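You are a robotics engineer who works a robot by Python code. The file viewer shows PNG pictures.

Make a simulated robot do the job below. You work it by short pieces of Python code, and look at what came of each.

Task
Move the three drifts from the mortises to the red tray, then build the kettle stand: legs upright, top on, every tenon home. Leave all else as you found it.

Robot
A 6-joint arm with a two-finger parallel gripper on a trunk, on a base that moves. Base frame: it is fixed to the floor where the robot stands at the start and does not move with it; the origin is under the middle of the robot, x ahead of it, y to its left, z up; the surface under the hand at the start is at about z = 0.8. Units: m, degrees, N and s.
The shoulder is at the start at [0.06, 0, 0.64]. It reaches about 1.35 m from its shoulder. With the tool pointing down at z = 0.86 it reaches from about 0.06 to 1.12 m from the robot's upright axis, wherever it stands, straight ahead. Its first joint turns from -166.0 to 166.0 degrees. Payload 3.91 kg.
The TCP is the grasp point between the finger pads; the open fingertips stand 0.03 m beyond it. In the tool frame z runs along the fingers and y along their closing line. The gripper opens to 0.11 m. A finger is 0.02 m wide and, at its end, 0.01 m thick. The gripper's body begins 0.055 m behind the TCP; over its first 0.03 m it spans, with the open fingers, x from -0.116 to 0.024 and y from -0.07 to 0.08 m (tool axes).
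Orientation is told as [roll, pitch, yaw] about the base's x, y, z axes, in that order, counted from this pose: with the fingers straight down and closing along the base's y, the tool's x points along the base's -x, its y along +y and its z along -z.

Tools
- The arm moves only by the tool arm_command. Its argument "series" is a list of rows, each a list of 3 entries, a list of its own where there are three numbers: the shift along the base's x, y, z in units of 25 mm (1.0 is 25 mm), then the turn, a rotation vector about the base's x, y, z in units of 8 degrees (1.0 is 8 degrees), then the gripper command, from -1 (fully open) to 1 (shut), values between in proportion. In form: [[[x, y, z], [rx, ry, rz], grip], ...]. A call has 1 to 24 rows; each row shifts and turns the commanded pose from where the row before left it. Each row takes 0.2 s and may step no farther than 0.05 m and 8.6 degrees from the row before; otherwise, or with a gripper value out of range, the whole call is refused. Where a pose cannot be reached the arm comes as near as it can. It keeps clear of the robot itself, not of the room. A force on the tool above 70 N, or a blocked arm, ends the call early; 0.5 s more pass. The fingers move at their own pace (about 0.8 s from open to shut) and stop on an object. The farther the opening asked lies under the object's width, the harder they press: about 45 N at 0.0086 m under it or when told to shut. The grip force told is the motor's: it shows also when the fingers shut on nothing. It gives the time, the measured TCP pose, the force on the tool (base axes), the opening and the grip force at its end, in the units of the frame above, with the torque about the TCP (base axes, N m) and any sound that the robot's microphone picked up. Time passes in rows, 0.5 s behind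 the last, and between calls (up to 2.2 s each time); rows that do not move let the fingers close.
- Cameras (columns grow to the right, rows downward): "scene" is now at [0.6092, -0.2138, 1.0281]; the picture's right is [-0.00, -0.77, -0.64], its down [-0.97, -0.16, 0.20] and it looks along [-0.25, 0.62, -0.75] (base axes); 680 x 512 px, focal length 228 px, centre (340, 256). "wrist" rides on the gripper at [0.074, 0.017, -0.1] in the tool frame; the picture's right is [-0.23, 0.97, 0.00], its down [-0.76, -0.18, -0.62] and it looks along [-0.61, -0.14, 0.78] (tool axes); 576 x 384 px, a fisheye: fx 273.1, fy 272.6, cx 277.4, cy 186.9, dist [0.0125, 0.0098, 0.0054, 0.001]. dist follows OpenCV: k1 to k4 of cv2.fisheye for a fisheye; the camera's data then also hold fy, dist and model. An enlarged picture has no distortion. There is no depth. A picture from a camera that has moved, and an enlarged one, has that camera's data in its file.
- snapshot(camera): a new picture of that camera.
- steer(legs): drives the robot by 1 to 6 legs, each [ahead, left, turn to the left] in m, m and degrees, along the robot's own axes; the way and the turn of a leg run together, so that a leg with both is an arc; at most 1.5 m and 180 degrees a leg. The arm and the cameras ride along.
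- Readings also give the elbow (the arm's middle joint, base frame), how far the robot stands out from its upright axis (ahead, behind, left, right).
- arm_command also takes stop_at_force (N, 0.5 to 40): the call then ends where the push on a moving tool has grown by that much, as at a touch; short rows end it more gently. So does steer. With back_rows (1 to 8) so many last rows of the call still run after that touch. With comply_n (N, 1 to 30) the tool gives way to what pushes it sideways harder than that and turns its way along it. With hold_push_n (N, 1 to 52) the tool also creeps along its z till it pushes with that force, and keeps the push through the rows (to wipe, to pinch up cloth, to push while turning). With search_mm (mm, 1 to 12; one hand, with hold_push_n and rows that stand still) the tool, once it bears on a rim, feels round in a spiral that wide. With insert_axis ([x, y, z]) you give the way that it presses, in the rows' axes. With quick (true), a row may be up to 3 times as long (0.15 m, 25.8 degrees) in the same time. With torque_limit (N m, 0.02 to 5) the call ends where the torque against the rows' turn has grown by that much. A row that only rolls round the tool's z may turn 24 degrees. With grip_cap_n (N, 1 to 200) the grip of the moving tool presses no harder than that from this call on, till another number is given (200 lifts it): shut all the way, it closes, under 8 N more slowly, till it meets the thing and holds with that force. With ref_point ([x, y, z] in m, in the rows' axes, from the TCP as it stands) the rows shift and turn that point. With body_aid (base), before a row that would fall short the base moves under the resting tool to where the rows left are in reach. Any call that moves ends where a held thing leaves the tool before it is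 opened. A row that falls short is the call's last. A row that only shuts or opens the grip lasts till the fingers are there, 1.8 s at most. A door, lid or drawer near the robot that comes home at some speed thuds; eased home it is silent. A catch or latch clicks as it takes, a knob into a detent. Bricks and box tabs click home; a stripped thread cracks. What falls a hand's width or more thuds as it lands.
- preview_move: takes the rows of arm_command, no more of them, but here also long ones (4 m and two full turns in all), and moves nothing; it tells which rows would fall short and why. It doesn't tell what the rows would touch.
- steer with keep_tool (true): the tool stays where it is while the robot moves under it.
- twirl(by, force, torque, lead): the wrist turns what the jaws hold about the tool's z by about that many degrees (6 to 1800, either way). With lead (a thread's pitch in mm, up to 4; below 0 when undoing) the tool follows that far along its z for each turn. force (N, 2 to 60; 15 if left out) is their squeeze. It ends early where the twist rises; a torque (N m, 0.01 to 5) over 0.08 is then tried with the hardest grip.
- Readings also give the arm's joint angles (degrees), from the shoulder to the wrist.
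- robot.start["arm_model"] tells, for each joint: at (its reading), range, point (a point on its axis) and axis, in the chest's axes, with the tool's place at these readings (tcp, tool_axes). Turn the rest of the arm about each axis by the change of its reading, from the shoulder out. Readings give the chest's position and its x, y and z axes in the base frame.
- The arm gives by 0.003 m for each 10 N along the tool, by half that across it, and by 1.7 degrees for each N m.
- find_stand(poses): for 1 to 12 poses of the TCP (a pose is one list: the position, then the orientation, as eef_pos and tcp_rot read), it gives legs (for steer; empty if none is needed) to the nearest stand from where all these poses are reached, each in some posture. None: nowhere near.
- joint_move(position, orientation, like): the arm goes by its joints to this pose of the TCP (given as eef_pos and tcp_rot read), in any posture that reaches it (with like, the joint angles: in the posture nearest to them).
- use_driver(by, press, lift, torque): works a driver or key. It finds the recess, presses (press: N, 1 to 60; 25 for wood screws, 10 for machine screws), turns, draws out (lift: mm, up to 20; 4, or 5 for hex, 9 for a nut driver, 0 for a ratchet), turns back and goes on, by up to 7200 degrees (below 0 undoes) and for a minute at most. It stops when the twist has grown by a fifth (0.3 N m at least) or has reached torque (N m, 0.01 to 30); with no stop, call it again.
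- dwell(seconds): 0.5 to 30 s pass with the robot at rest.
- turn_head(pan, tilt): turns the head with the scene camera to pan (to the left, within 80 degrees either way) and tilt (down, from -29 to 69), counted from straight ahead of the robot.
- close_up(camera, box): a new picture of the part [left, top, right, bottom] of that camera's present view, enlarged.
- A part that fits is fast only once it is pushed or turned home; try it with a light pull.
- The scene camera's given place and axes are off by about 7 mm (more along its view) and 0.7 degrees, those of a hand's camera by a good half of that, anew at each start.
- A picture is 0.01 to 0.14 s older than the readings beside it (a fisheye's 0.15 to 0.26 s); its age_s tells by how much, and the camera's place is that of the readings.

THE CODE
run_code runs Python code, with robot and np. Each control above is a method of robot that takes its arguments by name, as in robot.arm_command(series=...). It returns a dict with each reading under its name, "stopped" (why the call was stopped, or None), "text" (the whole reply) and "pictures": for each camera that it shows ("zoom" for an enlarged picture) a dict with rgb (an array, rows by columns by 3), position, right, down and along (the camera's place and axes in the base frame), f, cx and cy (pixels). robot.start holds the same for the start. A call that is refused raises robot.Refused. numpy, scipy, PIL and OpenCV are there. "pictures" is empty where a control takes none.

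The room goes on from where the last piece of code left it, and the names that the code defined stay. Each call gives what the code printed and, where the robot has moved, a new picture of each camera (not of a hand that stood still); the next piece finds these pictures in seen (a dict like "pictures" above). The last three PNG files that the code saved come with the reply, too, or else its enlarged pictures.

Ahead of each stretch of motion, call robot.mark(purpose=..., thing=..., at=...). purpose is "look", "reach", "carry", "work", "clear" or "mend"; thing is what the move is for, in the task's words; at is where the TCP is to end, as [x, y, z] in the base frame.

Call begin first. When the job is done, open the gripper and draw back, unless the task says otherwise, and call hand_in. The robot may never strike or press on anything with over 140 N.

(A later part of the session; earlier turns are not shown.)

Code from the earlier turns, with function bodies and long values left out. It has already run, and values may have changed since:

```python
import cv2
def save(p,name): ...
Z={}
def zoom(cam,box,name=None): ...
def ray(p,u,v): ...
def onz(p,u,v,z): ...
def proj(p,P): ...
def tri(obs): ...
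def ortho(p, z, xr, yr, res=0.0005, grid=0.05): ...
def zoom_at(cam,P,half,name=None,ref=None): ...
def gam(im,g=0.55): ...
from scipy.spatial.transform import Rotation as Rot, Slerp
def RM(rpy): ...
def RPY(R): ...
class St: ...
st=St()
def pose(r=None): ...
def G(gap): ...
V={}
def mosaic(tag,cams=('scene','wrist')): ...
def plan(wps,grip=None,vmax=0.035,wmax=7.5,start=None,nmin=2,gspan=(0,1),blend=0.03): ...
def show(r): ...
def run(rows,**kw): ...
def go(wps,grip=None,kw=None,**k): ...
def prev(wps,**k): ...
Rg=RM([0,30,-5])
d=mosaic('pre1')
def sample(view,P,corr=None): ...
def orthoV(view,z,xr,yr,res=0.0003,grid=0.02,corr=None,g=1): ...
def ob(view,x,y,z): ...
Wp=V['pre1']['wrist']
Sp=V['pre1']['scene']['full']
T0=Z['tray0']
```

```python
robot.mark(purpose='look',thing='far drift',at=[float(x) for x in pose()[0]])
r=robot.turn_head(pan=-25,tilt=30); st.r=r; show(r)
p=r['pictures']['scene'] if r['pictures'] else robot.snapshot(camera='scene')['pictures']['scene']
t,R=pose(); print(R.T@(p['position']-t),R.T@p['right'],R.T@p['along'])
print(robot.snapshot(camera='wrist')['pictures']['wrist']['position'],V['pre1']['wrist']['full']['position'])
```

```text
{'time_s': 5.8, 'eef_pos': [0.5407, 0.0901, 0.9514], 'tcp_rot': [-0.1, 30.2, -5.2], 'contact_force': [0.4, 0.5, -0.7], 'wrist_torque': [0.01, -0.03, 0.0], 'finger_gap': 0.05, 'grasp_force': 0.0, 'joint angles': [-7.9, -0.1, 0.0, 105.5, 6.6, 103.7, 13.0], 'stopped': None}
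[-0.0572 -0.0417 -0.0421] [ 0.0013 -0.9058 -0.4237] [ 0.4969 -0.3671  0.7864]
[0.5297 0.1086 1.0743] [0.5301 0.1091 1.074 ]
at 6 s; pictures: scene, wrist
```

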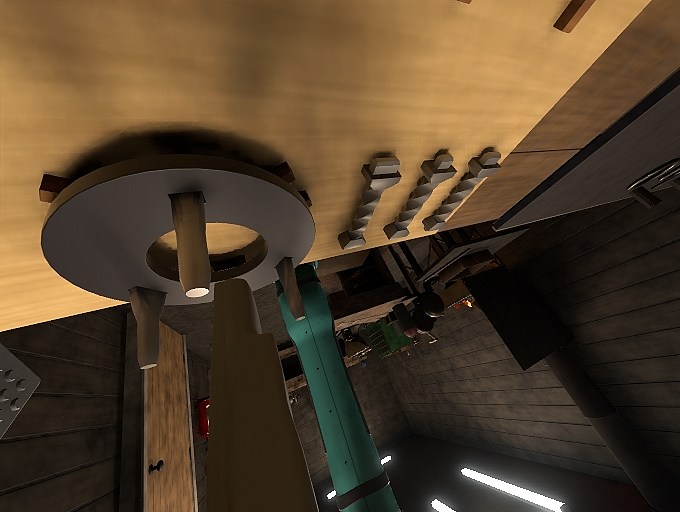

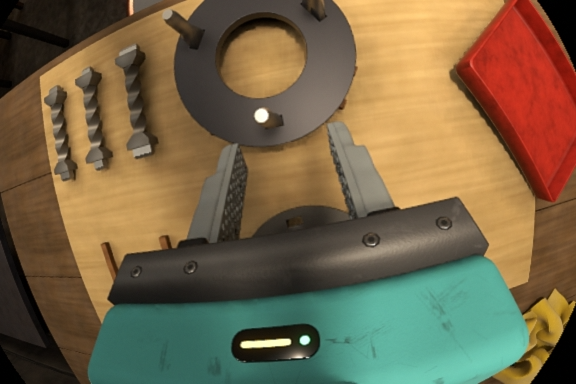

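```python
print(V['pre1']['r']['stands out'],st.r['stands out'],st.r['head pan, tilt'])
d=mosaic('pre1b'); S=d['scene']['full']; print(S['position'])
for nm,o in dict(
 d1=[ob(Wp,0.4927,0.0744,0.828),(Z['ring0'],181,158),(S,197,292.5)],
 d3=[ob(Wp,0.3508,0.0098,0.828),(Z['ring0'],276,455),(S,298,318)],
 d2=[(Sp,518,467),(Z['ring0'],137,318),(S,149,366)]).items():
    X,e=tri(o); print(nm,X,np.round(e,4))
save(orthoV(d['scene'],0.8355,(0.32,0.56),(-0.03,0.21),0.00025,g=0.6),'a.png')
save(orthoV(d['wrist'],0.8355,(0.32,0.56),(-0.03,0.21),0.00025,g=0.7),'b.png')
save(gam(zoom('scene',[110,170,340,380])['rgb'],0.6),'c.png')
```

```text
[0.711, 0.305, 0.305, 0.305] [0.7, 0.305, 0.305, 0.305] [-25.1, 29.9]
[0.6073 0.0422 0.9591]
d1 [0.5025 0.0805 0.9007] [0.0043 0.0024 0.0053]
d3 [0.4011 0.0345 0.9003] [0.0043 0.0013 0.0044]
d2 [0.4127 0.1431 0.9014] [0.0024 0.0033 0.004 ]
at 6 s; pictures: a.png, b.png, c.png
```

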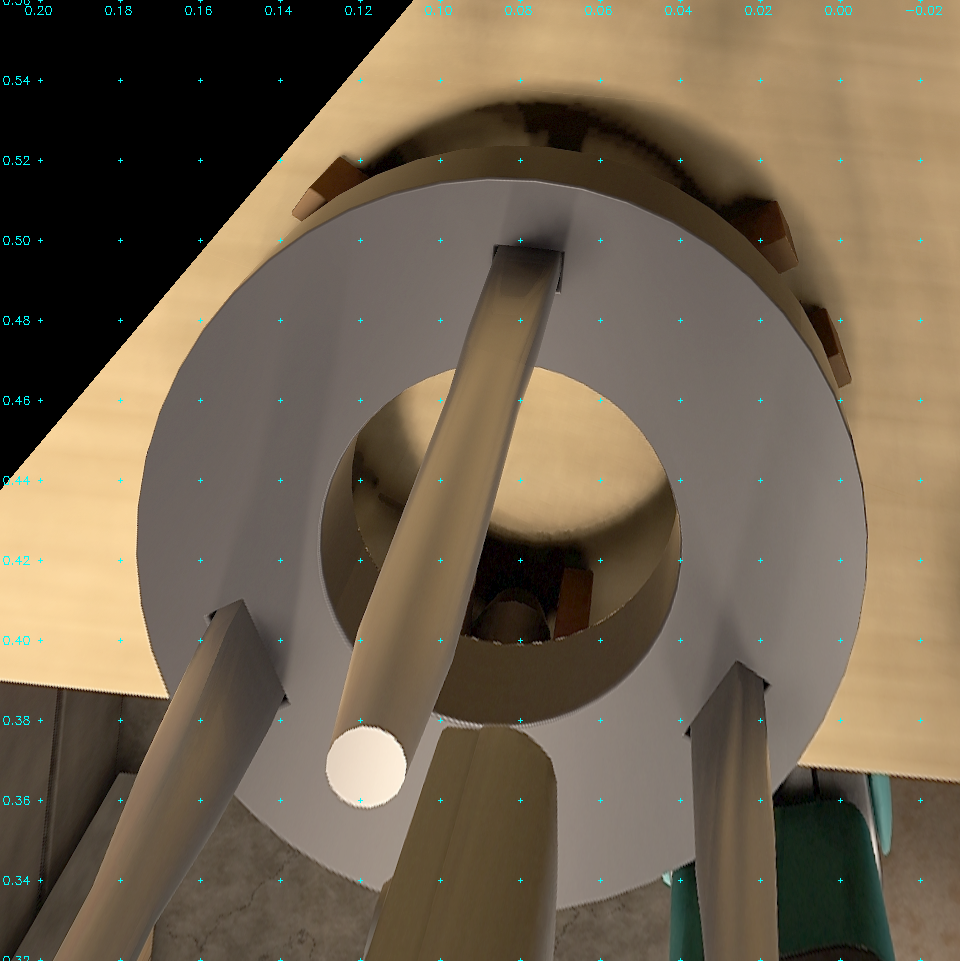

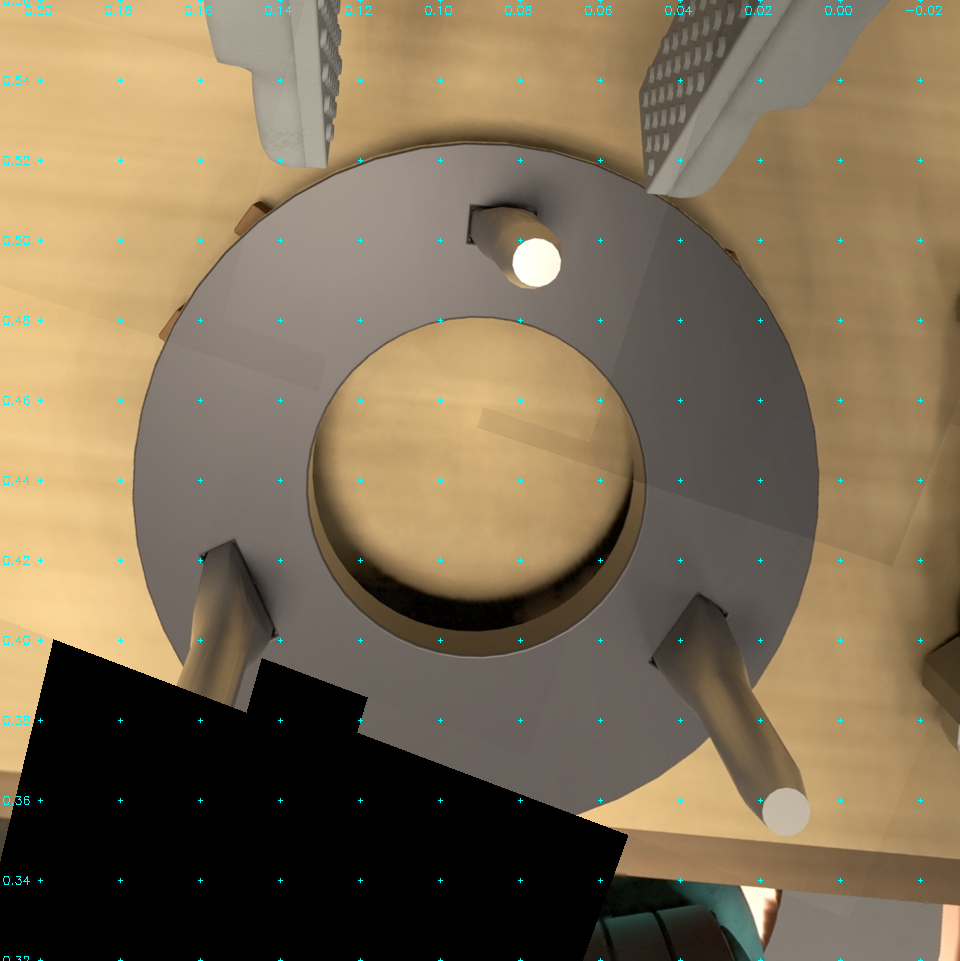

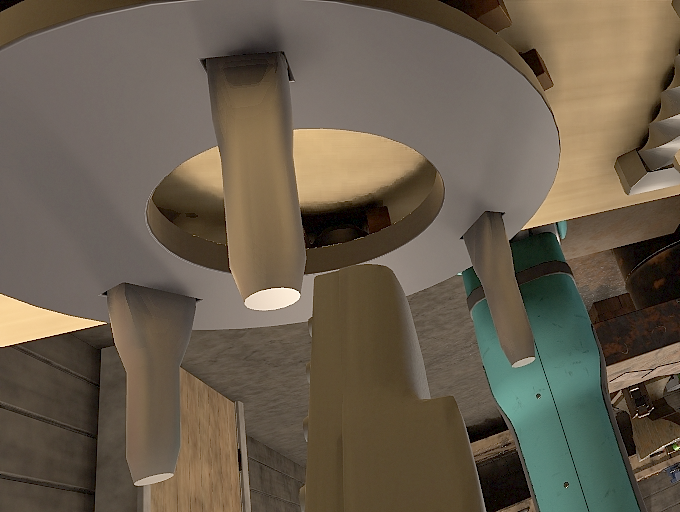

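```python
def virt(view,target,f,size=(800,800),up=None,corr=None):
    """virtual pinhole picture, looking at target, from stored tiles"""
    p=corr(view['full']) if corr else view['full']; o=np.array(p['position']); a=np.array(target)-o; a/=np.linalg.norm(a)
    dn=-np.array(up,float) if up is not None else np.array(p['down']); dn=dn-a*(dn@a); dn/=np.linalg.norm(dn); rt=np.cross(dn,a)
    U,Vv=np.meshgrid(np.arange(size[0])+.5,np.arange(size[1])+.5)
    P=o+0.2*(a+((U-size[0]/2)/f)[...,None]*rt+((Vv-size[1]/2)/f)[...,None]*dn)
    return dict(position=o,right=rt,down=dn,along=a,f=f,cx=size[0]/2,cy=size[1]/2,rgb=np.ascontiguousarray(sample(view,P,corr)))
def draw(p,polys,col=(0,255,0),g=1,im=None):
    im=np.ascontiguousarray(gam(p['rgb'],g)) if im is None else im
    for L in polys:
        uv=proj(p,np.array(L))
        if np.isnan(uv).any(): continue
        cv2.polylines(im,[np.round((uv-0.5)*16).clip(-1e6,1e6).astype(np.int32)],False,col,1,cv2.LINE_AA,4)
    return im
def fingers(t,R,gap):
    out=[]
    for s in (-1,1):
        y=s*gap/2
        out.append([t+R@np.array(q) for q in [(0.01,y,-0.02),(0.01,y,0.03),(-0.01,y,0.03),(-0.01,y,-0.02)]])
        out.append([t+R@np.array(q) for q in [(0.01,y,0.03),(0.01,y+s*.01,0.03),(-0.01,y+s*.01,0.03),(-0.01,y,0.03)]])
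    return out
t,R=V['pre1b']['pose']
p=virt(V['pre1b']['wrist'],t+R@[0,0,0.01],1200,(1000,600)); save(draw(p,fingers(t,R,0.05)),'a.png')
p=virt(V['pre1b']['scene'],t+R@[0,-0.008,0.02],800,(1000,600)); save(draw(p,fingers(t,R,0.05),g=0.6),'b.png')
t,R=V['start']['pose']
p=virt(V['start']['wrist'],t+R@[0,0,0.01],850,(1000,600)); save(draw(p,fingers(t,R,0.11)),'c.png')
```

```text
at 6 s; pictures: a.png, b.png, c.png
```

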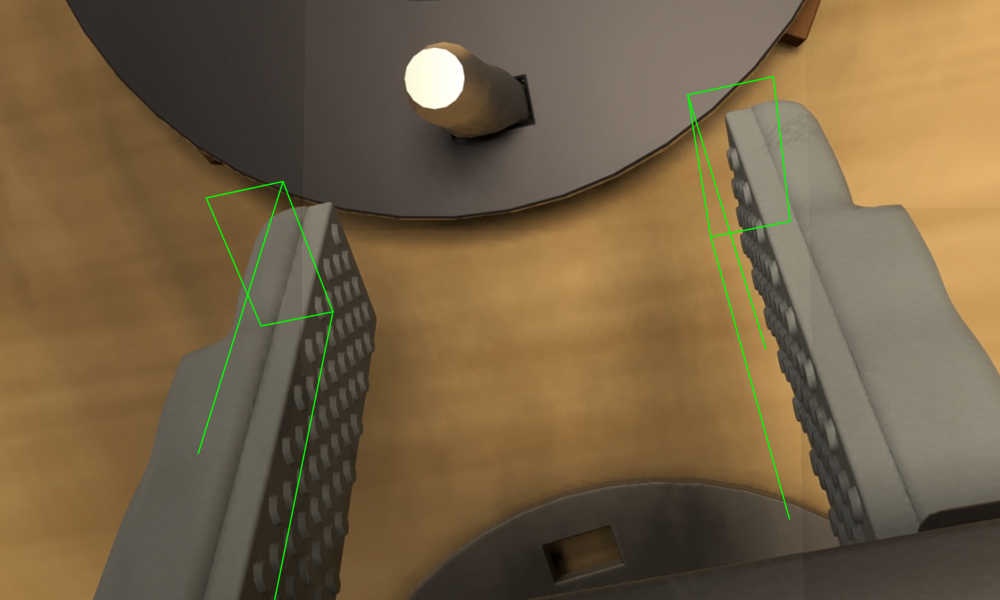

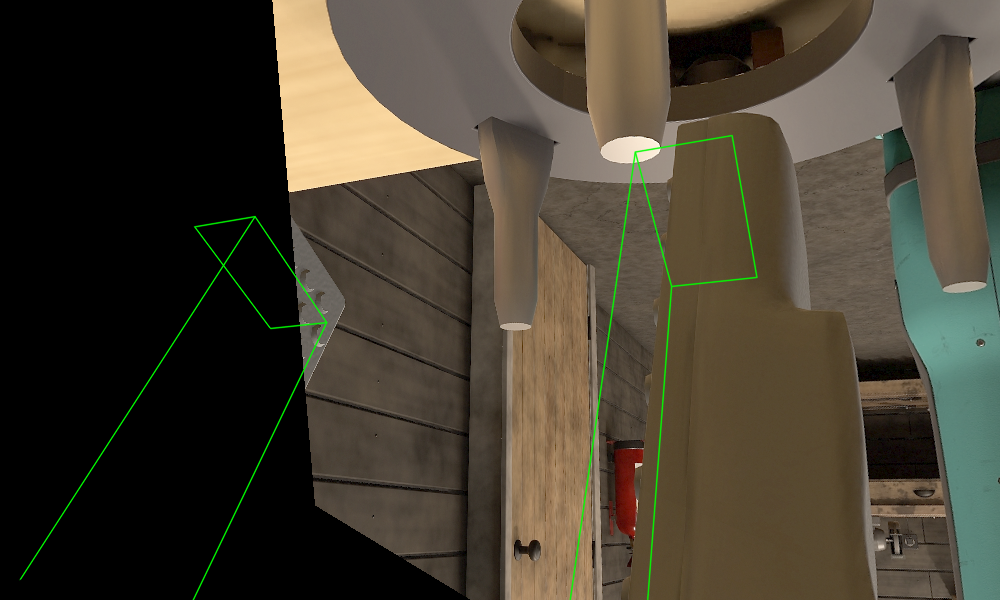

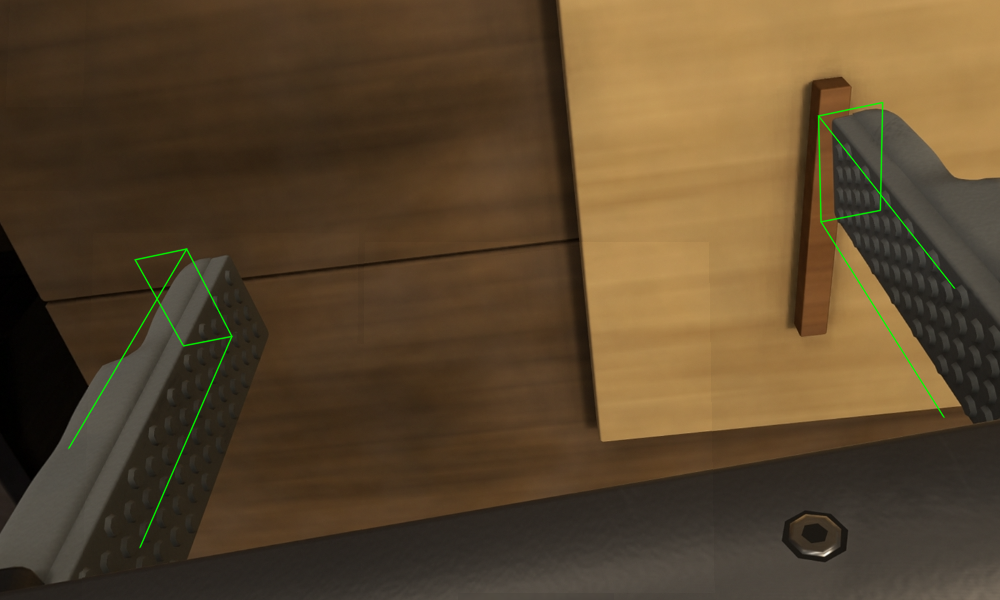

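```python
from scipy.optimize import least_squares
def camR(p): 
    M=np.stack([p['right'],p['down'],p['along']],1); U,_,Vt=np.linalg.svd(M); return U@Vt
OBS=[]
def addray(tag,cam,name,d,w=1.0):
    p=V[tag][cam]['full']; OBS.append((tag,cam,name,camR(p).T@(d/np.linalg.norm(d)),w))
def addO(tag,cam,z,x1,y1,res,pts,w=1.0):
    p=V[tag][cam]['full']
    for n,(c,r) in pts.items(): addray(tag,cam,n,np.array([x1-r*res,y1-c*res,z])-p['position'],w)
def addP(tag,cam,p,pts,w=1.0):
    for n,(u,v) in pts.items(): addray(tag,cam,n,ray(p,u,v)[1],w)
addO('start','scene',0.835,0.56,0.21,0.00025,dict(m1OL=(467,210),m1OR=(535,217),m1IR=(531,254),m2IF=(235,544),m2OF=(201,559),m2IN=(279,640),m3IF=(696,607),m3OF=(727,629)))
addO('pre1','wrist',0.828,0.56,0.21,0.00025,dict(m1OL=(473,208),m1OR=(542,215),m2IF=(230,554),m2OF=(194,571),m2IN=(275,655),m3IF=(709,609),m3OF=(740,632),m3IN=(658,680),d1=(542.5,269),d3=(800.5,837)))
addO('pre1b','wrist',0.8355,0.56,0.21,0.00025,dict(m1OL=(471,205),m1OR=(537,212),m2IF=(235,540),m2OF=(200,556),m2IN=(278,637),m3IF=(699,593),m3OF=(729,615),m3IN=(649,662),d1=(536.5,262),d3=(786,811)))
addO('pre1b','scene',0.8355,0.56,0.21,0.00025,dict(m1OL=(493,245),m1OR=(564,252),m1IR=(560,293),m2IF=(243,599),m2OF=(207,616),m2IN=(289,700),m3IF=(737,660),m3OF=(770,684),m3IN=(685,734),d1=(366,766)))
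addP('start','scene',Z['ring0'],dict(d1=(181,158),d2=(137,318),d3=(276,455)))
addP('pre1','scene',Sp,dict(d2=(518,467)),0.3); addP('pre1b','scene',S,dict(d2=(149,366),d3=(298,318)),0.3)
t,R=V['pre1b']['pose']
pa=virt(V['pre1b']['wrist'],t+R@[0,0,0.01],1200,(1000,600))
addP('pre1b','wrist',pa,{('F',1,-1):(331,202),('F',-1,-1):(377,320),('F',1,1):(725,112),'tOR':(543,545),'tOL':(612,526),'tIL':(625,563),'tIR':(555,583)})
addP('pre1b','scene',virt(V['pre1b']['scene'],t+R@[0,-0.008,0.02],800,(1000,600)),{('F',1,1):(347,302),('F',-1,-1):(679,124)},0.5)
t,R=V['start']['pose']
addP('start','wrist',virt(V['start']['wrist'],t+R@[0,0,0.01],850,(1000,600)),{('F',1,-1):(229,255),('F',-1,-1):(268,335),('F',1,1):(833,120),('F',-1,1):(835,215)})
addO('start','scene',0.805,0.77,0.18,0.00025,dict(tIL=(379,651),tIR=(448,649),tOL=(381,688),tOR=(449,687)))
save(orthoV(V['start']['wrist'],0.805,(0.57,0.77),(-0.03,0.18),0.00025),'a.png')
save(orthoV(V['start']['wrist'],0.81,(0.33,0.51),(-0.24,-0.02),0.0002),'b.png')
save(orthoV(V['start']['scene'],0.81,(0.33,0.51),(-0.24,-0.02),0.0002),'c.png')
for tag in V:
    a,b=V[tag]['wrist']['full'],V[tag]['scene']['full']; t,R=V[tag]['pose']
    print(tag,camR(a).T@(b['position']-a['position']),Rot.from_matrix(camR(a).T@camR(b)).as_rotvec(degrees=True),R.T@(a['position']-t),Rot.from_matrix(R.T@camR(a)).as_rotvec(degrees=True))
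```

```text
start [0.0804 0.0825 0.1262] [ 61.6843 -79.5885 144.1213] [ 0.0734  0.0175 -0.0997] [-27.2829 -34.4258  98.7621]
pre1 [0.0811 0.0809 0.1261] [ 61.4255 -79.8296 144.1656] [ 0.0725  0.0181 -0.0996] [-27.6675 -34.6041  98.8019]
pre1b [-0.028   0.0731  0.1326] [-34.5977 -87.5413 135.8766] [ 0.0727  0.0173 -0.0999] [-27.6675 -34.6041  98.8019]
at 6 s; pictures: a.png, b.png, c.png
```

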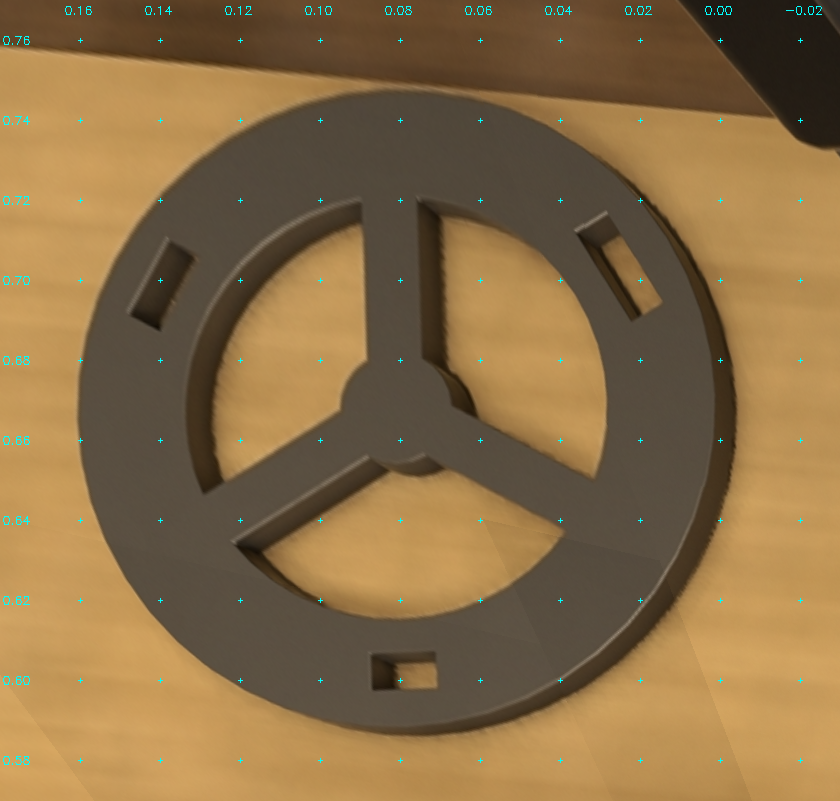

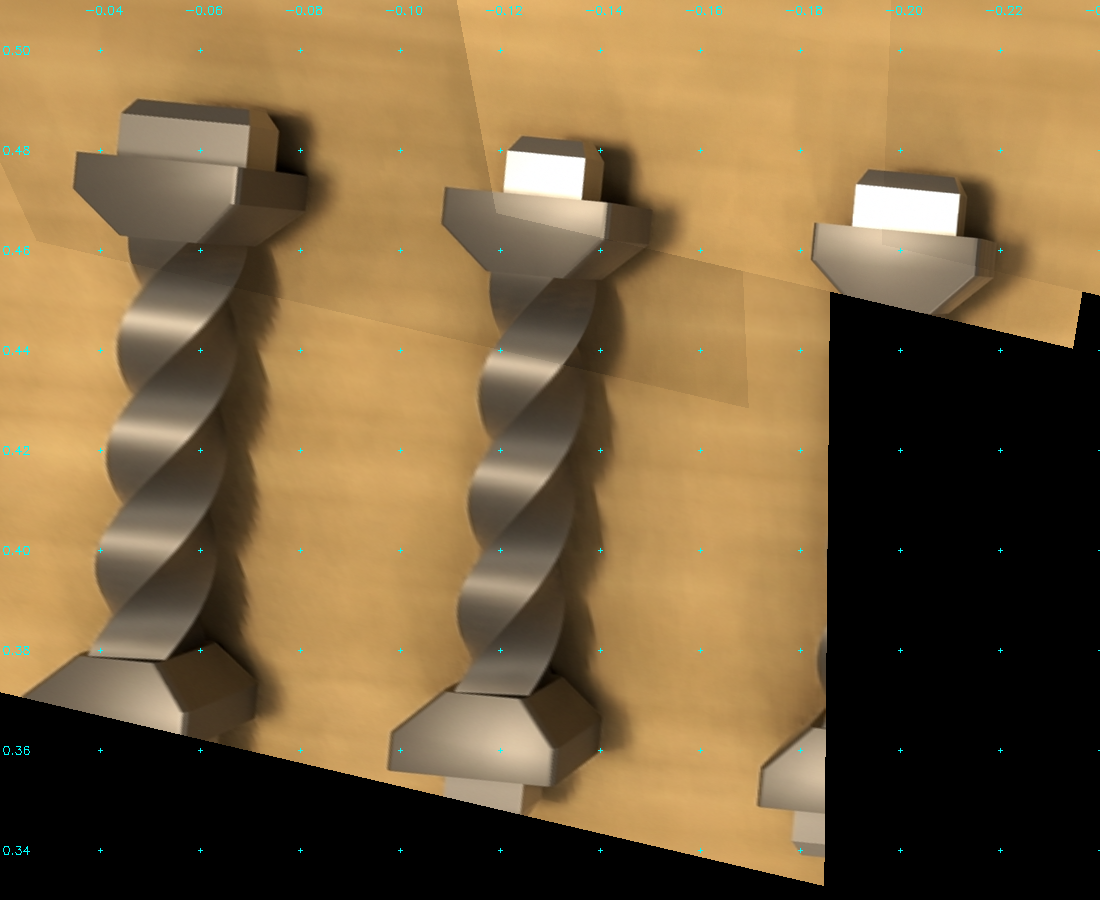

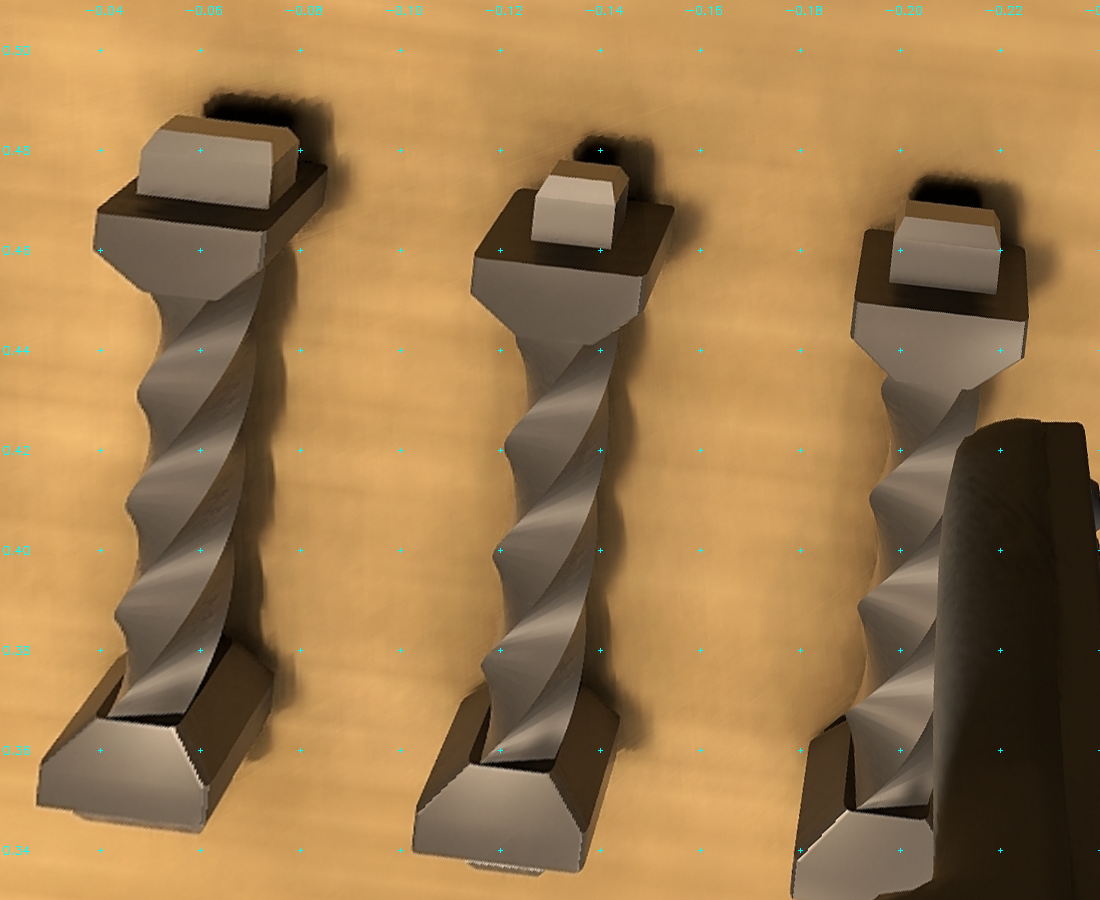

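```python
addO('start','wrist',0.805,0.77,0.18,0.00025,dict(tIL=(370,653),tIR=(436,651),tOL=(372,690),tOR=(438,689),tsR=(417,198),tsL=(362,200),ts2=(233,542),twO=(607,211),twI=(575,230),twN=(663,301),ts3=(596,480)))
addO('start','scene',0.805,0.77,0.18,0.00025,dict(tsR=(427,183),tsL=(371,184),ts2=(243,535),twO=(620,199),twI=(588,219),twN=(676,292),ts3=(609,475)))
addO('start','wrist',0.81,0.51,-0.02,0.0002,dict(AtL=(121,112),AtR=(250,125),BtL=(507,150),BtR=(586,158),CtL=(856,183),CtR=(961,193),BfL=(387,769),BfR=(551,786)))
addO('start','scene',0.81,0.51,-0.02,0.0002,dict(AtL=(141,153),AtR=(273,167),BtL=(535,198),BtR=(616,207),CtL=(893,241),CtR=(1001,252),BfL=(412,851),BfR=(581,872),AfL=(36,805),AfR=(202,824)))
addO('pre1','wrist',0.81,0.52,0.02,0.0003,dict(AtL=(256,111),AtR=(342,119),BtL=(511,135),BtR=(562,140),CtL=(739,157),CtR=(807,163),BfL=(466,550),BfR=(571,560),AfL=(219,526),AfR=(328,537)))
def T4(R,t): M=np.eye(4); M[:3,:3]=R; M[:3,3]=t; return M
def Ex(x): return T4(Rot.from_rotvec(x[3:6]).as_matrix(),x[:3])
def Lg(M): return np.r_[M[:3,3],Rot.from_matrix(M[:3,:3]).as_rotvec()]
inv=np.linalg.inv
def Tcam(p): return T4(camR(p),p['position'])
def Ttool(tag): t,R=V[tag]['pose']; return T4(R,t)
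def mk(tag,cam): return 'w' if cam=='wrist' else ('s0' if tag in('start','pre1') else 's1')
CAL={}
def BA(verbose=True):
    tags=[t for t in V]; names=sorted({o[2] for o in OBS if isinstance(o[2],str)})
    names=[n for n in names if len({(o[0].rstrip('b'),o[1]) for o in OBS if o[2]==n})>1 or len({mk(o[0],o[1]) for o in OBS if o[2]==n})>1]
    M0={}
    for tag in tags:
        for cam in('wrist','scene'): M0.setdefault(mk(tag,cam),inv(Ttool(tag))@Tcam(V[tag][cam]['full']))
    X0={}
    for n in names:
        A=np.zeros((3,3));b=np.zeros(3)
        for tag,cam,nn,d,w in OBS:
            if nn==n:
                T=Tcam(V[tag][cam]['full']); dd=T[:3,:3]@d; M=np.eye(3)-np.outer(dd,dd); A+=M; b+=M@T[:3,3]
        X0[n]=np.linalg.solve(A,b)
    mks=list(M0); sig=np.r_[[0.0004]*3,[np.radians(0.13)]*3]
    TC={(t,c):Tcam(V[t][c]['full']) for t in tags for c in('wrist','scene')}; TT={t:Ttool(t) for t in tags}
    def un(x):
        E={'wrist':Ex(x[0:6]),'scene':Ex(x[6:12])}; f=x[12:15]; k=15; M={};T={}
        for m in mks: M[m]=M0[m]@Ex(x[k:k+6]); k+=6
        for t in tags: T[t]=TT[t]@Ex(x[k:k+6]); k+=6
        X={n:X0[n]+x[k+3*i:k+3*i+3] for i,n in enumerate(names)}
        return E,f,M,T,X
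    use=[o for o in OBS if not isinstance(o[2],str) or o[2] in X0]
    def res(x):
        E,f,M,T,X=un(x); r=[]
        C={(t,c):inv(T[t]@M[mk(t,c)]@E[c]) for t in tags for c in('wrist','scene')}
        for tag,cam,n,d,w in use:
            if isinstance(n,str): P=X[n]
            else: P=(T[tag]@[n[1]*(0.01+f[0]),n[2]*(V[tag]['r']['finger_gap']/2+f[1]),0.03+f[2],1])[:3]
            q=C[tag,cam][:3,:3]@P+C[tag,cam][:3,3]; r.append((q/np.linalg.norm(q)-d)*w/0.001)
        r.append(x[0:6]/np.r_[[0.003]*3,[np.radians(0.3)]*3]); r.append(x[6:12]/np.r_[0.005,0.005,0.008,[np.radians(0.5)]*3]); r.append(f/[0.001,0.001,0.001])
        for t in tags:
            r.append(Lg(inv(TT[t])@T[t])/sig)
            for c in('wrist','scene'): r.append(Lg(inv(TC[t,c])@T[t]@M[mk(t,c)])/sig)
        return np.concatenate(r)
    s=least_squares(res,np.zeros(15+6*len(mks)+6*len(tags)+3*len(names)),loss='soft_l1',f_scale=2,x_scale=0.001)
    E,f,M,T,X=un(s.x); CAL.update(E=E,f=f,M=M,T=T,X=X)
    sd=np.sqrt(np.diag(inv(s.jac.T@s.jac)))
    if verbose:
        for c,k in(('wrist',0),('scene',6)): print(c,s.x[k:k+3]*1e3,np.degrees(s.x[k+3:k+6]),'sd',sd[k:k+3]*1e3,np.degrees(sd[k+3:k+6]))
        print('finger',f*1e3,'cost',s.cost,len(s.fun)-len(s.x))
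        e=np.linalg.norm(s.fun[:3*len(use)].reshape(-1,3),axis=1); print('rms',np.sqrt((e**2).mean()),[(use[i][:3],round(e[i],1)) for i in np.argsort(-e)[:6]])
        print(np.round(s.fun[3*len(use)+15:].reshape(-1,18),1))
        for i,n in enumerate(names): print(n,X[n],np.round(sd[len(sd)-3*len(names)+3*i:][:3]*1e3,1))
np.set_printoptions(linewidth=200)
BA()
```

```text
wrist [-4.9159 -0.0791 -9.1741] [-0.1334 -0.2907  0.6796] sd [0.4426 0.6304 0.5676] [0.181  0.1195 0.0995]
scene [-1.5661  2.727  -1.3915] [-0.2997 -0.7547  0.0138] sd [0.4877 0.5526 0.5579] [0.1646 0.1236 0.1268]
finger [-0.2883  0.8096 -0.1333] cost 29.8532278024545 240
rms 0.5358043284362133 [(('pre1b', 'scene', 'd3'), np.float64(2.7)), (('pre1b', 'wrist', ('F', 1, 1)), np.float64(1.1)), (('start', 'scene', 'm2IF'), np.float64(1.1)), (('start', 'scene', 'm3OF'), np.float64(1.1)), (('start', 'wrist', ('F', -1, -1)), np.float64(1.0)), (('start', 'scene', 'd1'), np.float64(1.0))]
[[ 0.7 -0.4  0.2 -0.   0.6 -0.7 -0.3  0.9  0.4 -1.1  0.7  0.8 -0.7  0.3  0.9 -0.  -0.1 -0. ]
 [-0.8  1.6  0.2  0.2 -0.5  0.   0.3 -0.4 -0.4  0.2 -0.6  0.1  0.8 -0.3 -1.  -0.3 -0.2  0.1]
 [-0.  -0.7 -0.4  0.3 -0.1 -0.3 -0.1 -0.4 -0.3  0.6 -0.5 -0.2 -0.1  0.   0.1  0.1 -0.  -0.1]]
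AfL [ 0.3669 -0.0399  0.8342] [0.7 0.5 0.8]
AfR [ 0.3636 -0.0706  0.8344] [0.7 0.5 0.8]
AtL [ 0.4838 -0.0555  0.8288] [0.5 0.4 0.6]
AtR [ 0.4811 -0.0805  0.8288] [0.5 0.4 0.6]
BfL [ 0.3596 -0.1095  0.8347] [0.6 0.5 0.8]
BfR [ 0.3558 -0.1401  0.8343] [0.6 0.5 0.8]
BtL [ 0.4757 -0.1298  0.8287] [0.5 0.4 0.7]
BtR [ 0.474  -0.1449  0.8285] [0.5 0.4 0.7]
CtL [ 0.4684 -0.1968  0.8287] [0.5 0.4 0.8]
CtR [ 0.4663 -0.2169  0.8284] [0.5 0.4 0.8]
d1 [0.5006 0.0805 0.9065] [0.4 0.3 0.5]
d2 [0.4102 0.147  0.9063] [0.8 0.8 0.7]
d3 [0.3977 0.0353 0.9064] [0.5 0.4 0.7]
m1IR [0.4953 0.0727 0.8469] [0.6 0.4 0.7]
m1OL [0.5062 0.0883 0.8467] [0.5 0.3 0.6]
m1OR [0.5043 0.0718 0.8465] [0.5 0.3 0.6]
m2IF [0.4237 0.1479 0.8465] [0.7 0.4 0.7]
m2IN [0.3994 0.1375 0.8462] [0.7 0.4 0.7]
m2OF [0.4198 0.1565 0.8465] [0.7 0.5 0.7]
m3IF [0.409  0.0327 0.8465] [0.6 0.4 0.7]
m3IN [0.3919 0.0451 0.8465] [0.7 0.4 0.8]
m3OF [0.4033 0.0252 0.8464] [0.6 0.4 0.7]
tIL [0.6034 0.0769 0.8197] [0.6 0.5 0.8]
tIR [0.6037 0.0604 0.8195] [0.6 0.5 0.7]
tOL [0.5945 0.0766 0.8196] [0.6 0.5 0.7]
tOR [0.5946 0.0604 0.8194] [0.6 0.5 0.7]
ts2 [0.6312 0.1102 0.8197] [0.8 1.8 1.4]
ts3 [0.6456 0.0213 0.8191] [0.7 1.3 1.3]
tsL [0.7153 0.078  0.8197] [1.2 2.  1.7]
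tsR [0.7154 0.0642 0.8199] [1.2 2.  1.7]
twI [0.7064 0.0248 0.8202] [1.1 1.6 1.6]
twN [0.6891 0.004  0.8198] [0.9 1.4 1.5]
twO [0.7112 0.0171 0.82  ] [1.1 1.6 1.6]
at 6 s; pictures: none, as the robot has not moved
```

```python
def toolT(tag):
    if tag in CAL['T']: return CAL['T'][tag]
    T0_=Ttool(tag); L=[np.zeros(6)]
    for c in('wrist','scene'):
        if c in V[tag]: L.append(Lg(inv(T0_)@Tcam(V[tag][c]['full'])@inv(CAL['M'][mk(tag,c)])))
    return T0_@Ex(np.mean(L,0))
def CC(tag,cam,frame='base'):
    T=(toolT(tag) if frame=='base' else np.eye(4))@CAL['M'][mk(tag,cam)]@CAL['E'][cam]
    def corr(p):
        q=dict(p); q.update(position=T[:3,3],right=T[:3,0],down=T[:3,1],along=T[:3,2]); return q
    return corr
def cob(tag,cam,p,u,v): return (CC(tag,cam)(p),u,v)
for nm,o in dict(
 far=[ob(Wp,0.665,0.380,0.83),(Sp,217,128),(T0,262,68)],
 left=[ob(Wp,0.586,0.484,0.83),(Sp,225,199),(T0,243,190)],
 near=[ob(Wp,0.420,0.405,0.83),(Sp,318,299),(T0,310,447)],
 right=[ob(Wp,0.493,0.289,0.83),(Sp,352,277),(T0,350,376)],
 rightfoot=[ob(Wp,0.498,0.269,0.83),(Sp,376,270),(T0,398,366)],
 farfoot=[ob(Wp,0.652,0.348,0.83),(Sp,243,119),(T0,316,72)]).items():
    X,e=tri([cob('pre1','wrist',*o[0]),cob('pre1','scene',*o[1]),cob('start','scene',*o[2])]); print(nm,X,np.round(e,4))
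D1=np.array([0.5006,0.0805,0.885]); Rg=RM([0,30,-6]); tg=D1-0.017*Rg[:,2]
L=lambda a:[round(float(x),4) for x in a]
robot.mark(purpose='reach',thing='far drift',at=L(tg))
Z0=[0.,0.,0.]
rows=plan([(tg,Rg)],grip=G(0.035),vmax=0.02)+[[Z0,Z0,G(0.03)],[Z0,Z0,1.0]]
r=run(rows)
```

```text
far [0.664  0.3696 0.8421] [0.0003 0.0009 0.0008]
left [0.5929 0.5019 0.8244] [0.0017 0.0025 0.0016]
near [0.4231 0.3976 0.8418] [0.0002 0.0003 0.0005]
right [0.495  0.2868 0.8462] [0.006  0.0062 0.005 ]
rightfoot [0.4965 0.2719 0.829 ] [0.0004 0.0005 0.0005]
farfoot [0.6629 0.3628 0.8169] [0.0009 0.0008 0.0009]
{'time_s': 7.9, 'eef_pos': [0.5101, 0.079, 0.8986], 'tcp_rot': [-0.1, 30.0, -5.6], 'contact_force': [-0.4, 0.2, 0.1], 'wrist_torque': [0.02, -0.01, 0.01], 'finger_gap': 0.012, 'grasp_force': 44.9, 'joint angles': [-7.1, -2.0, 0.0, 113.1, 6.4, 98.0, 12.1], 'stopped': None}
  >> ['mean force: [-0.04, -0.03, 0.07]', "joints allow a turn about the tool's z of: [160.0, -180.0]"]
at 8 s; pictures: scene, wrist
```

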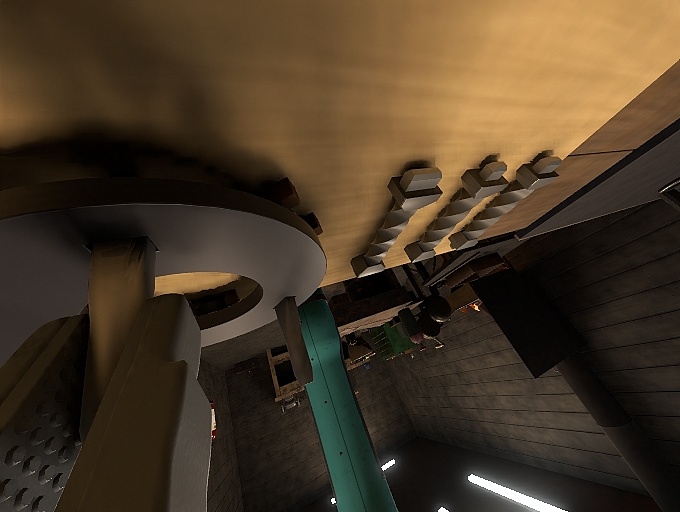

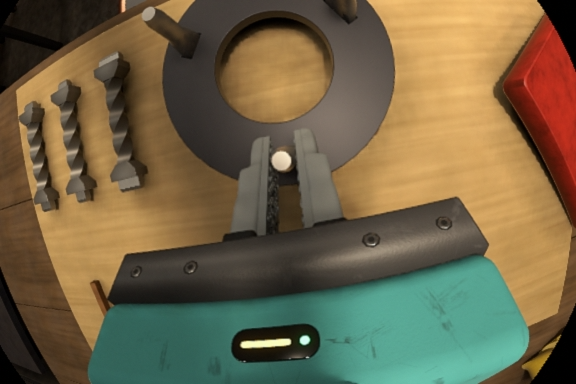

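```python
mosaic('g1')
t,R=pose()
robot.mark(purpose='work',thing='far drift',at=L(t+[0,0,0.03]))
r=go([(t+[0,0,0.03],R)],vmax=0.005,kw=dict(stop_at_force=15))
```

```text
{'time_s': 9.9, 'eef_pos': [0.5091, 0.0788, 0.929], 'tcp_rot': [0.0, 29.9, -5.7], 'contact_force': [-0.2, 0.0, -0.4], 'wrist_torque': [-0.02, -0.01, 0.01], 'finger_gap': 0.012, 'grasp_force': 45.0, 'joint angles': [-7.1, -2.8, 0.0, 110.8, 6.4, 101.1, 12.4], 'stopped': None}
  >> ["joints allow a turn about the tool's z of: [150.0, -180.0]"]
at 10 s; pictures: scene, wrist, 212_zoom.png, 213_zoom.png, 214_zoom.png
```

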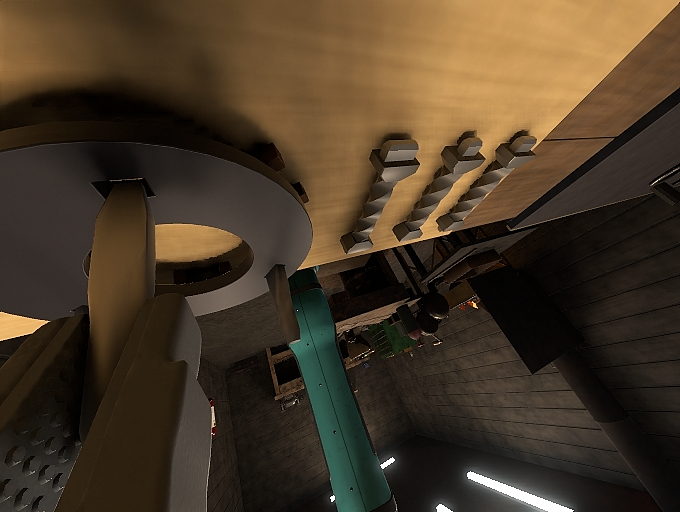

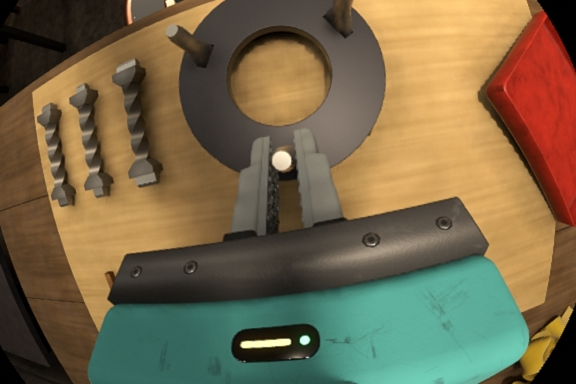

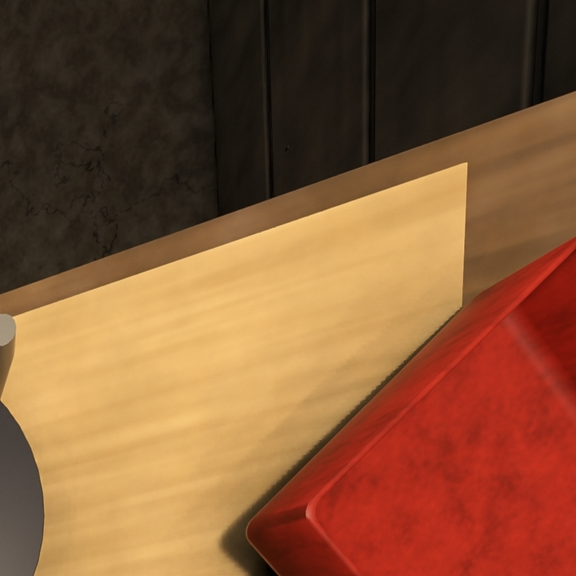

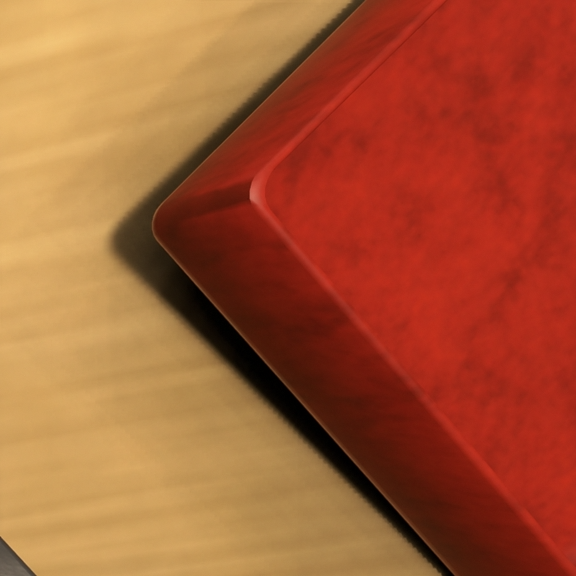

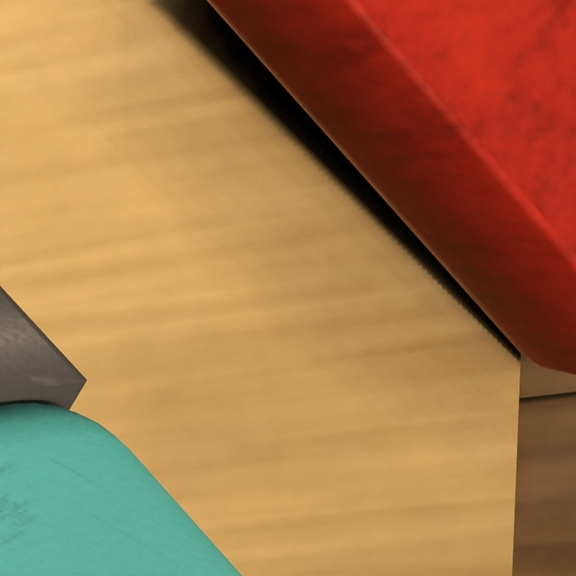

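```python
def snap(tag,pts=(),half=(60,45)):
    """full pictures and a few sharp tiles round given points"""
    d=V[tag]={}; d['pose']=pose(); d['r']={k:v for k,v in st.r.items() if k!='pictures'}
    for cam,h in zip(('scene','wrist'),half):
        full=robot.snapshot(camera=cam)['pictures'][cam]; d[cam]=dict(full=full,tiles=[]); more(tag,cam,pts,h)
    return d
def more(tag,cam,pts,h):
    full=V[tag][cam]['full']; H,Wd=full['rgb'].shape[:2]; out=[]
    for P in pts:
        u,v=proj(CC(tag,cam)(full),P)
        if not(-20<u<Wd+20 and -20<v<H+20): continue
        hx=h*(Wd/H if cam=='scene' else 1); u=np.clip(u,hx,Wd-hx); v=np.clip(v,h,H-h)
        p=zoom(cam,[float(u-hx),float(v-h),float(u+hx),float(v+h)]); V[tag][cam]['tiles'].append(p); out.append(p)
    return out
d=snap('up1'); o,dd=ray(CC('up1','scene')(d['scene']['full']),126,182)
tip=o+dd*(0.5035-o[0])/dd[0]; print('tip',tip)
assert tip[2]>0.848
tc=np.array([0.544,0.386]); tu=np.array([np.cos(np.radians(30)),np.sin(np.radians(30))]); tv=np.array([-tu[1],tu[0]])
Rl=RM([0,-42,30])
def lay(v,u=-0.012): 
    xy=tc+u*tu+v*tv; return np.r_[xy,0.846]
t,R=pose(); tl=lay(0.04)
wps=[(t+[0,0.005,0.04],R),(np.r_[tl[:2]+[0,-0.03],0.95],RM([0,-36,27])),(np.r_[tl[:2],0.895],Rl)]
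prev(wps)
robot.mark(purpose='carry',thing='far drift to the red tray',at=L(tl))
r=go(wps)
```

```text
tip [0.5035 0.0788 0.8464]
Traceback (most recent call last):
  File "code19", line 18, in <module>
    assert tip[2]>0.848
           ^^^^^^^^^^^^
AssertionError
at 10 s; pictures: none, as the robot has not moved
```

```python
p=zoom('scene',[50,150,200,263]); save(gam(p['rgb'],0.55),'a.png')
```

```text
at 10 s; pictures: a.png
```

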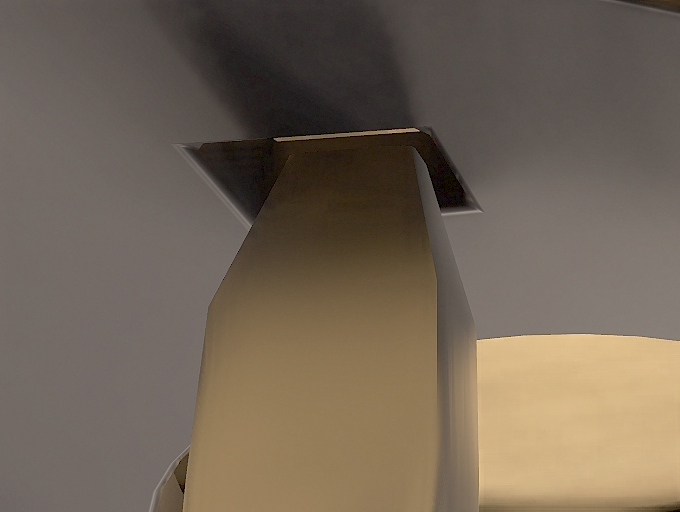

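```python
tc=np.array([0.544,0.386]); tu=np.array([np.cos(np.radians(30)),np.sin(np.radians(30))]); tv=np.array([-tu[1],tu[0]])
Rl=RM([0,-42,30])
def lay(v,u=-0.012): 
    xy=tc+u*tu+v*tv; return np.r_[xy,0.846]
t,R=pose(); tl=lay(0.04)
wps=[(t+[0,0,0.045],R),(np.r_[tl[:2]+[0,-0.03],0.95],RM([0,-36,27])),(np.r_[tl[:2],0.895],Rl)]
prev(wps)
robot.mark(purpose='carry',thing='far drift to the red tray',at=L(tl))
r=go(wps)
```

```text
15 rows: every row is in reach
{'time_s': 13.5, 'eef_pos': [0.5139, 0.4154, 0.8957], 'tcp_rot': [0.2, -41.9, 30.0], 'contact_force': [-0.2, 0.0, -1.0], 'wrist_torque': [0.01, 0.02, 0.01], 'finger_gap': 0.012, 'grasp_force': 45.5, 'joint angles': [-46.0, -8.1, 0.0, 122.4, -23.7, 26.8, 33.4], 'stopped': None}
  >> ["joints allow a turn about the tool's z of: [140.0, -200.0]"]
at 13 s; pictures: scene, wrist
```

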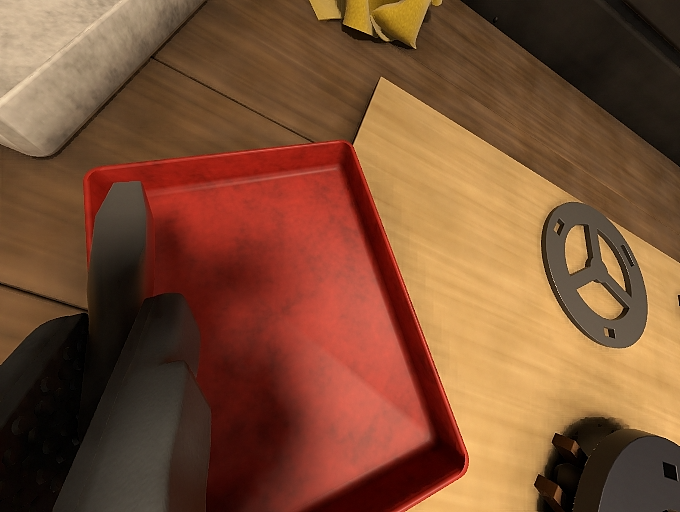

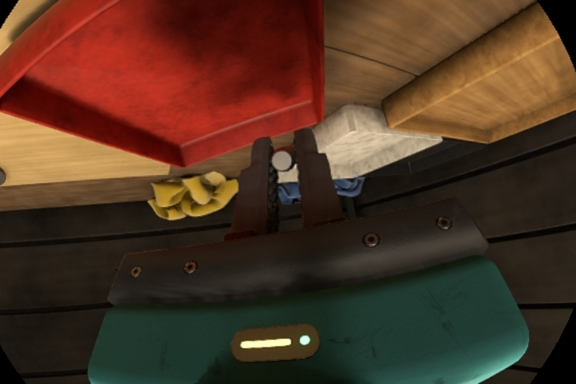

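```python
d=mosaic('tray1'); S1=d['scene']['full']; W1=d['wrist']['full']
c=lambda cam,u,v: cob('tray1',cam,d[cam]['full'],u,v)
TC_={}
for nm,o in dict(
 far=[c('scene',350,142),c('wrist',186,167),cob('pre1','wrist',*ob(Wp,0.665,0.380,0.83))],
 left=[c('scene',86,172),c('wrist',323,124),cob('pre1','wrist',*ob(Wp,0.586,0.484,0.83))],
 right=[c('scene',467,470),c('wrist',-2,107),cob('pre1','wrist',*ob(Wp,0.493,0.289,0.83))],
 farin=[c('scene',342,171),c('wrist',180,147)],rightin=[c('scene',434,443),c('wrist',24,79)]).items():
    X,e=tri(o); TC_[nm]=X; print(nm,X,np.round(e,4),'u,v',(X[:2]-tc)@tu,(X[:2]-tc)@tv)
print(st.r['stands out'])
save(orthoV(d['scene'],0.8197,(0.57,0.77),(-0.04,0.17),0.00025,corr=CC('tray1','scene')),'a.png')
save(orthoV(d['scene'],0.8465,(0.42,0.56),(0.02,0.21),0.00025,corr=CC('tray1','scene'),g=0.7),'b.png')
```

```text
far [0.6651 0.3716 0.8406] [0.0031 0.003  0.0001] u,v 0.09766281659921248 -0.07297663088907395
left [0.5914 0.4946 0.8284] [0.0006 0.001  0.0009] u,v 0.09534087780663428 0.07034532087223441
right [0.4959 0.276  0.8542] [0.0023 0.0033 0.002 ] u,v -0.09665497170036616 -0.07121849405707649
farin [0.6565 0.3678 0.8212] [0.0019 0.0019] u,v 0.08833184198511854 -0.072009793875747
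rightin [0.4997 0.2864 0.841 ] [0.0032 0.0032] u,v -0.08816215457098427 -0.06410362689155825
[0.566, 0.305, 0.454, 0.305]
at 13 s; pictures: a.png, b.png
```

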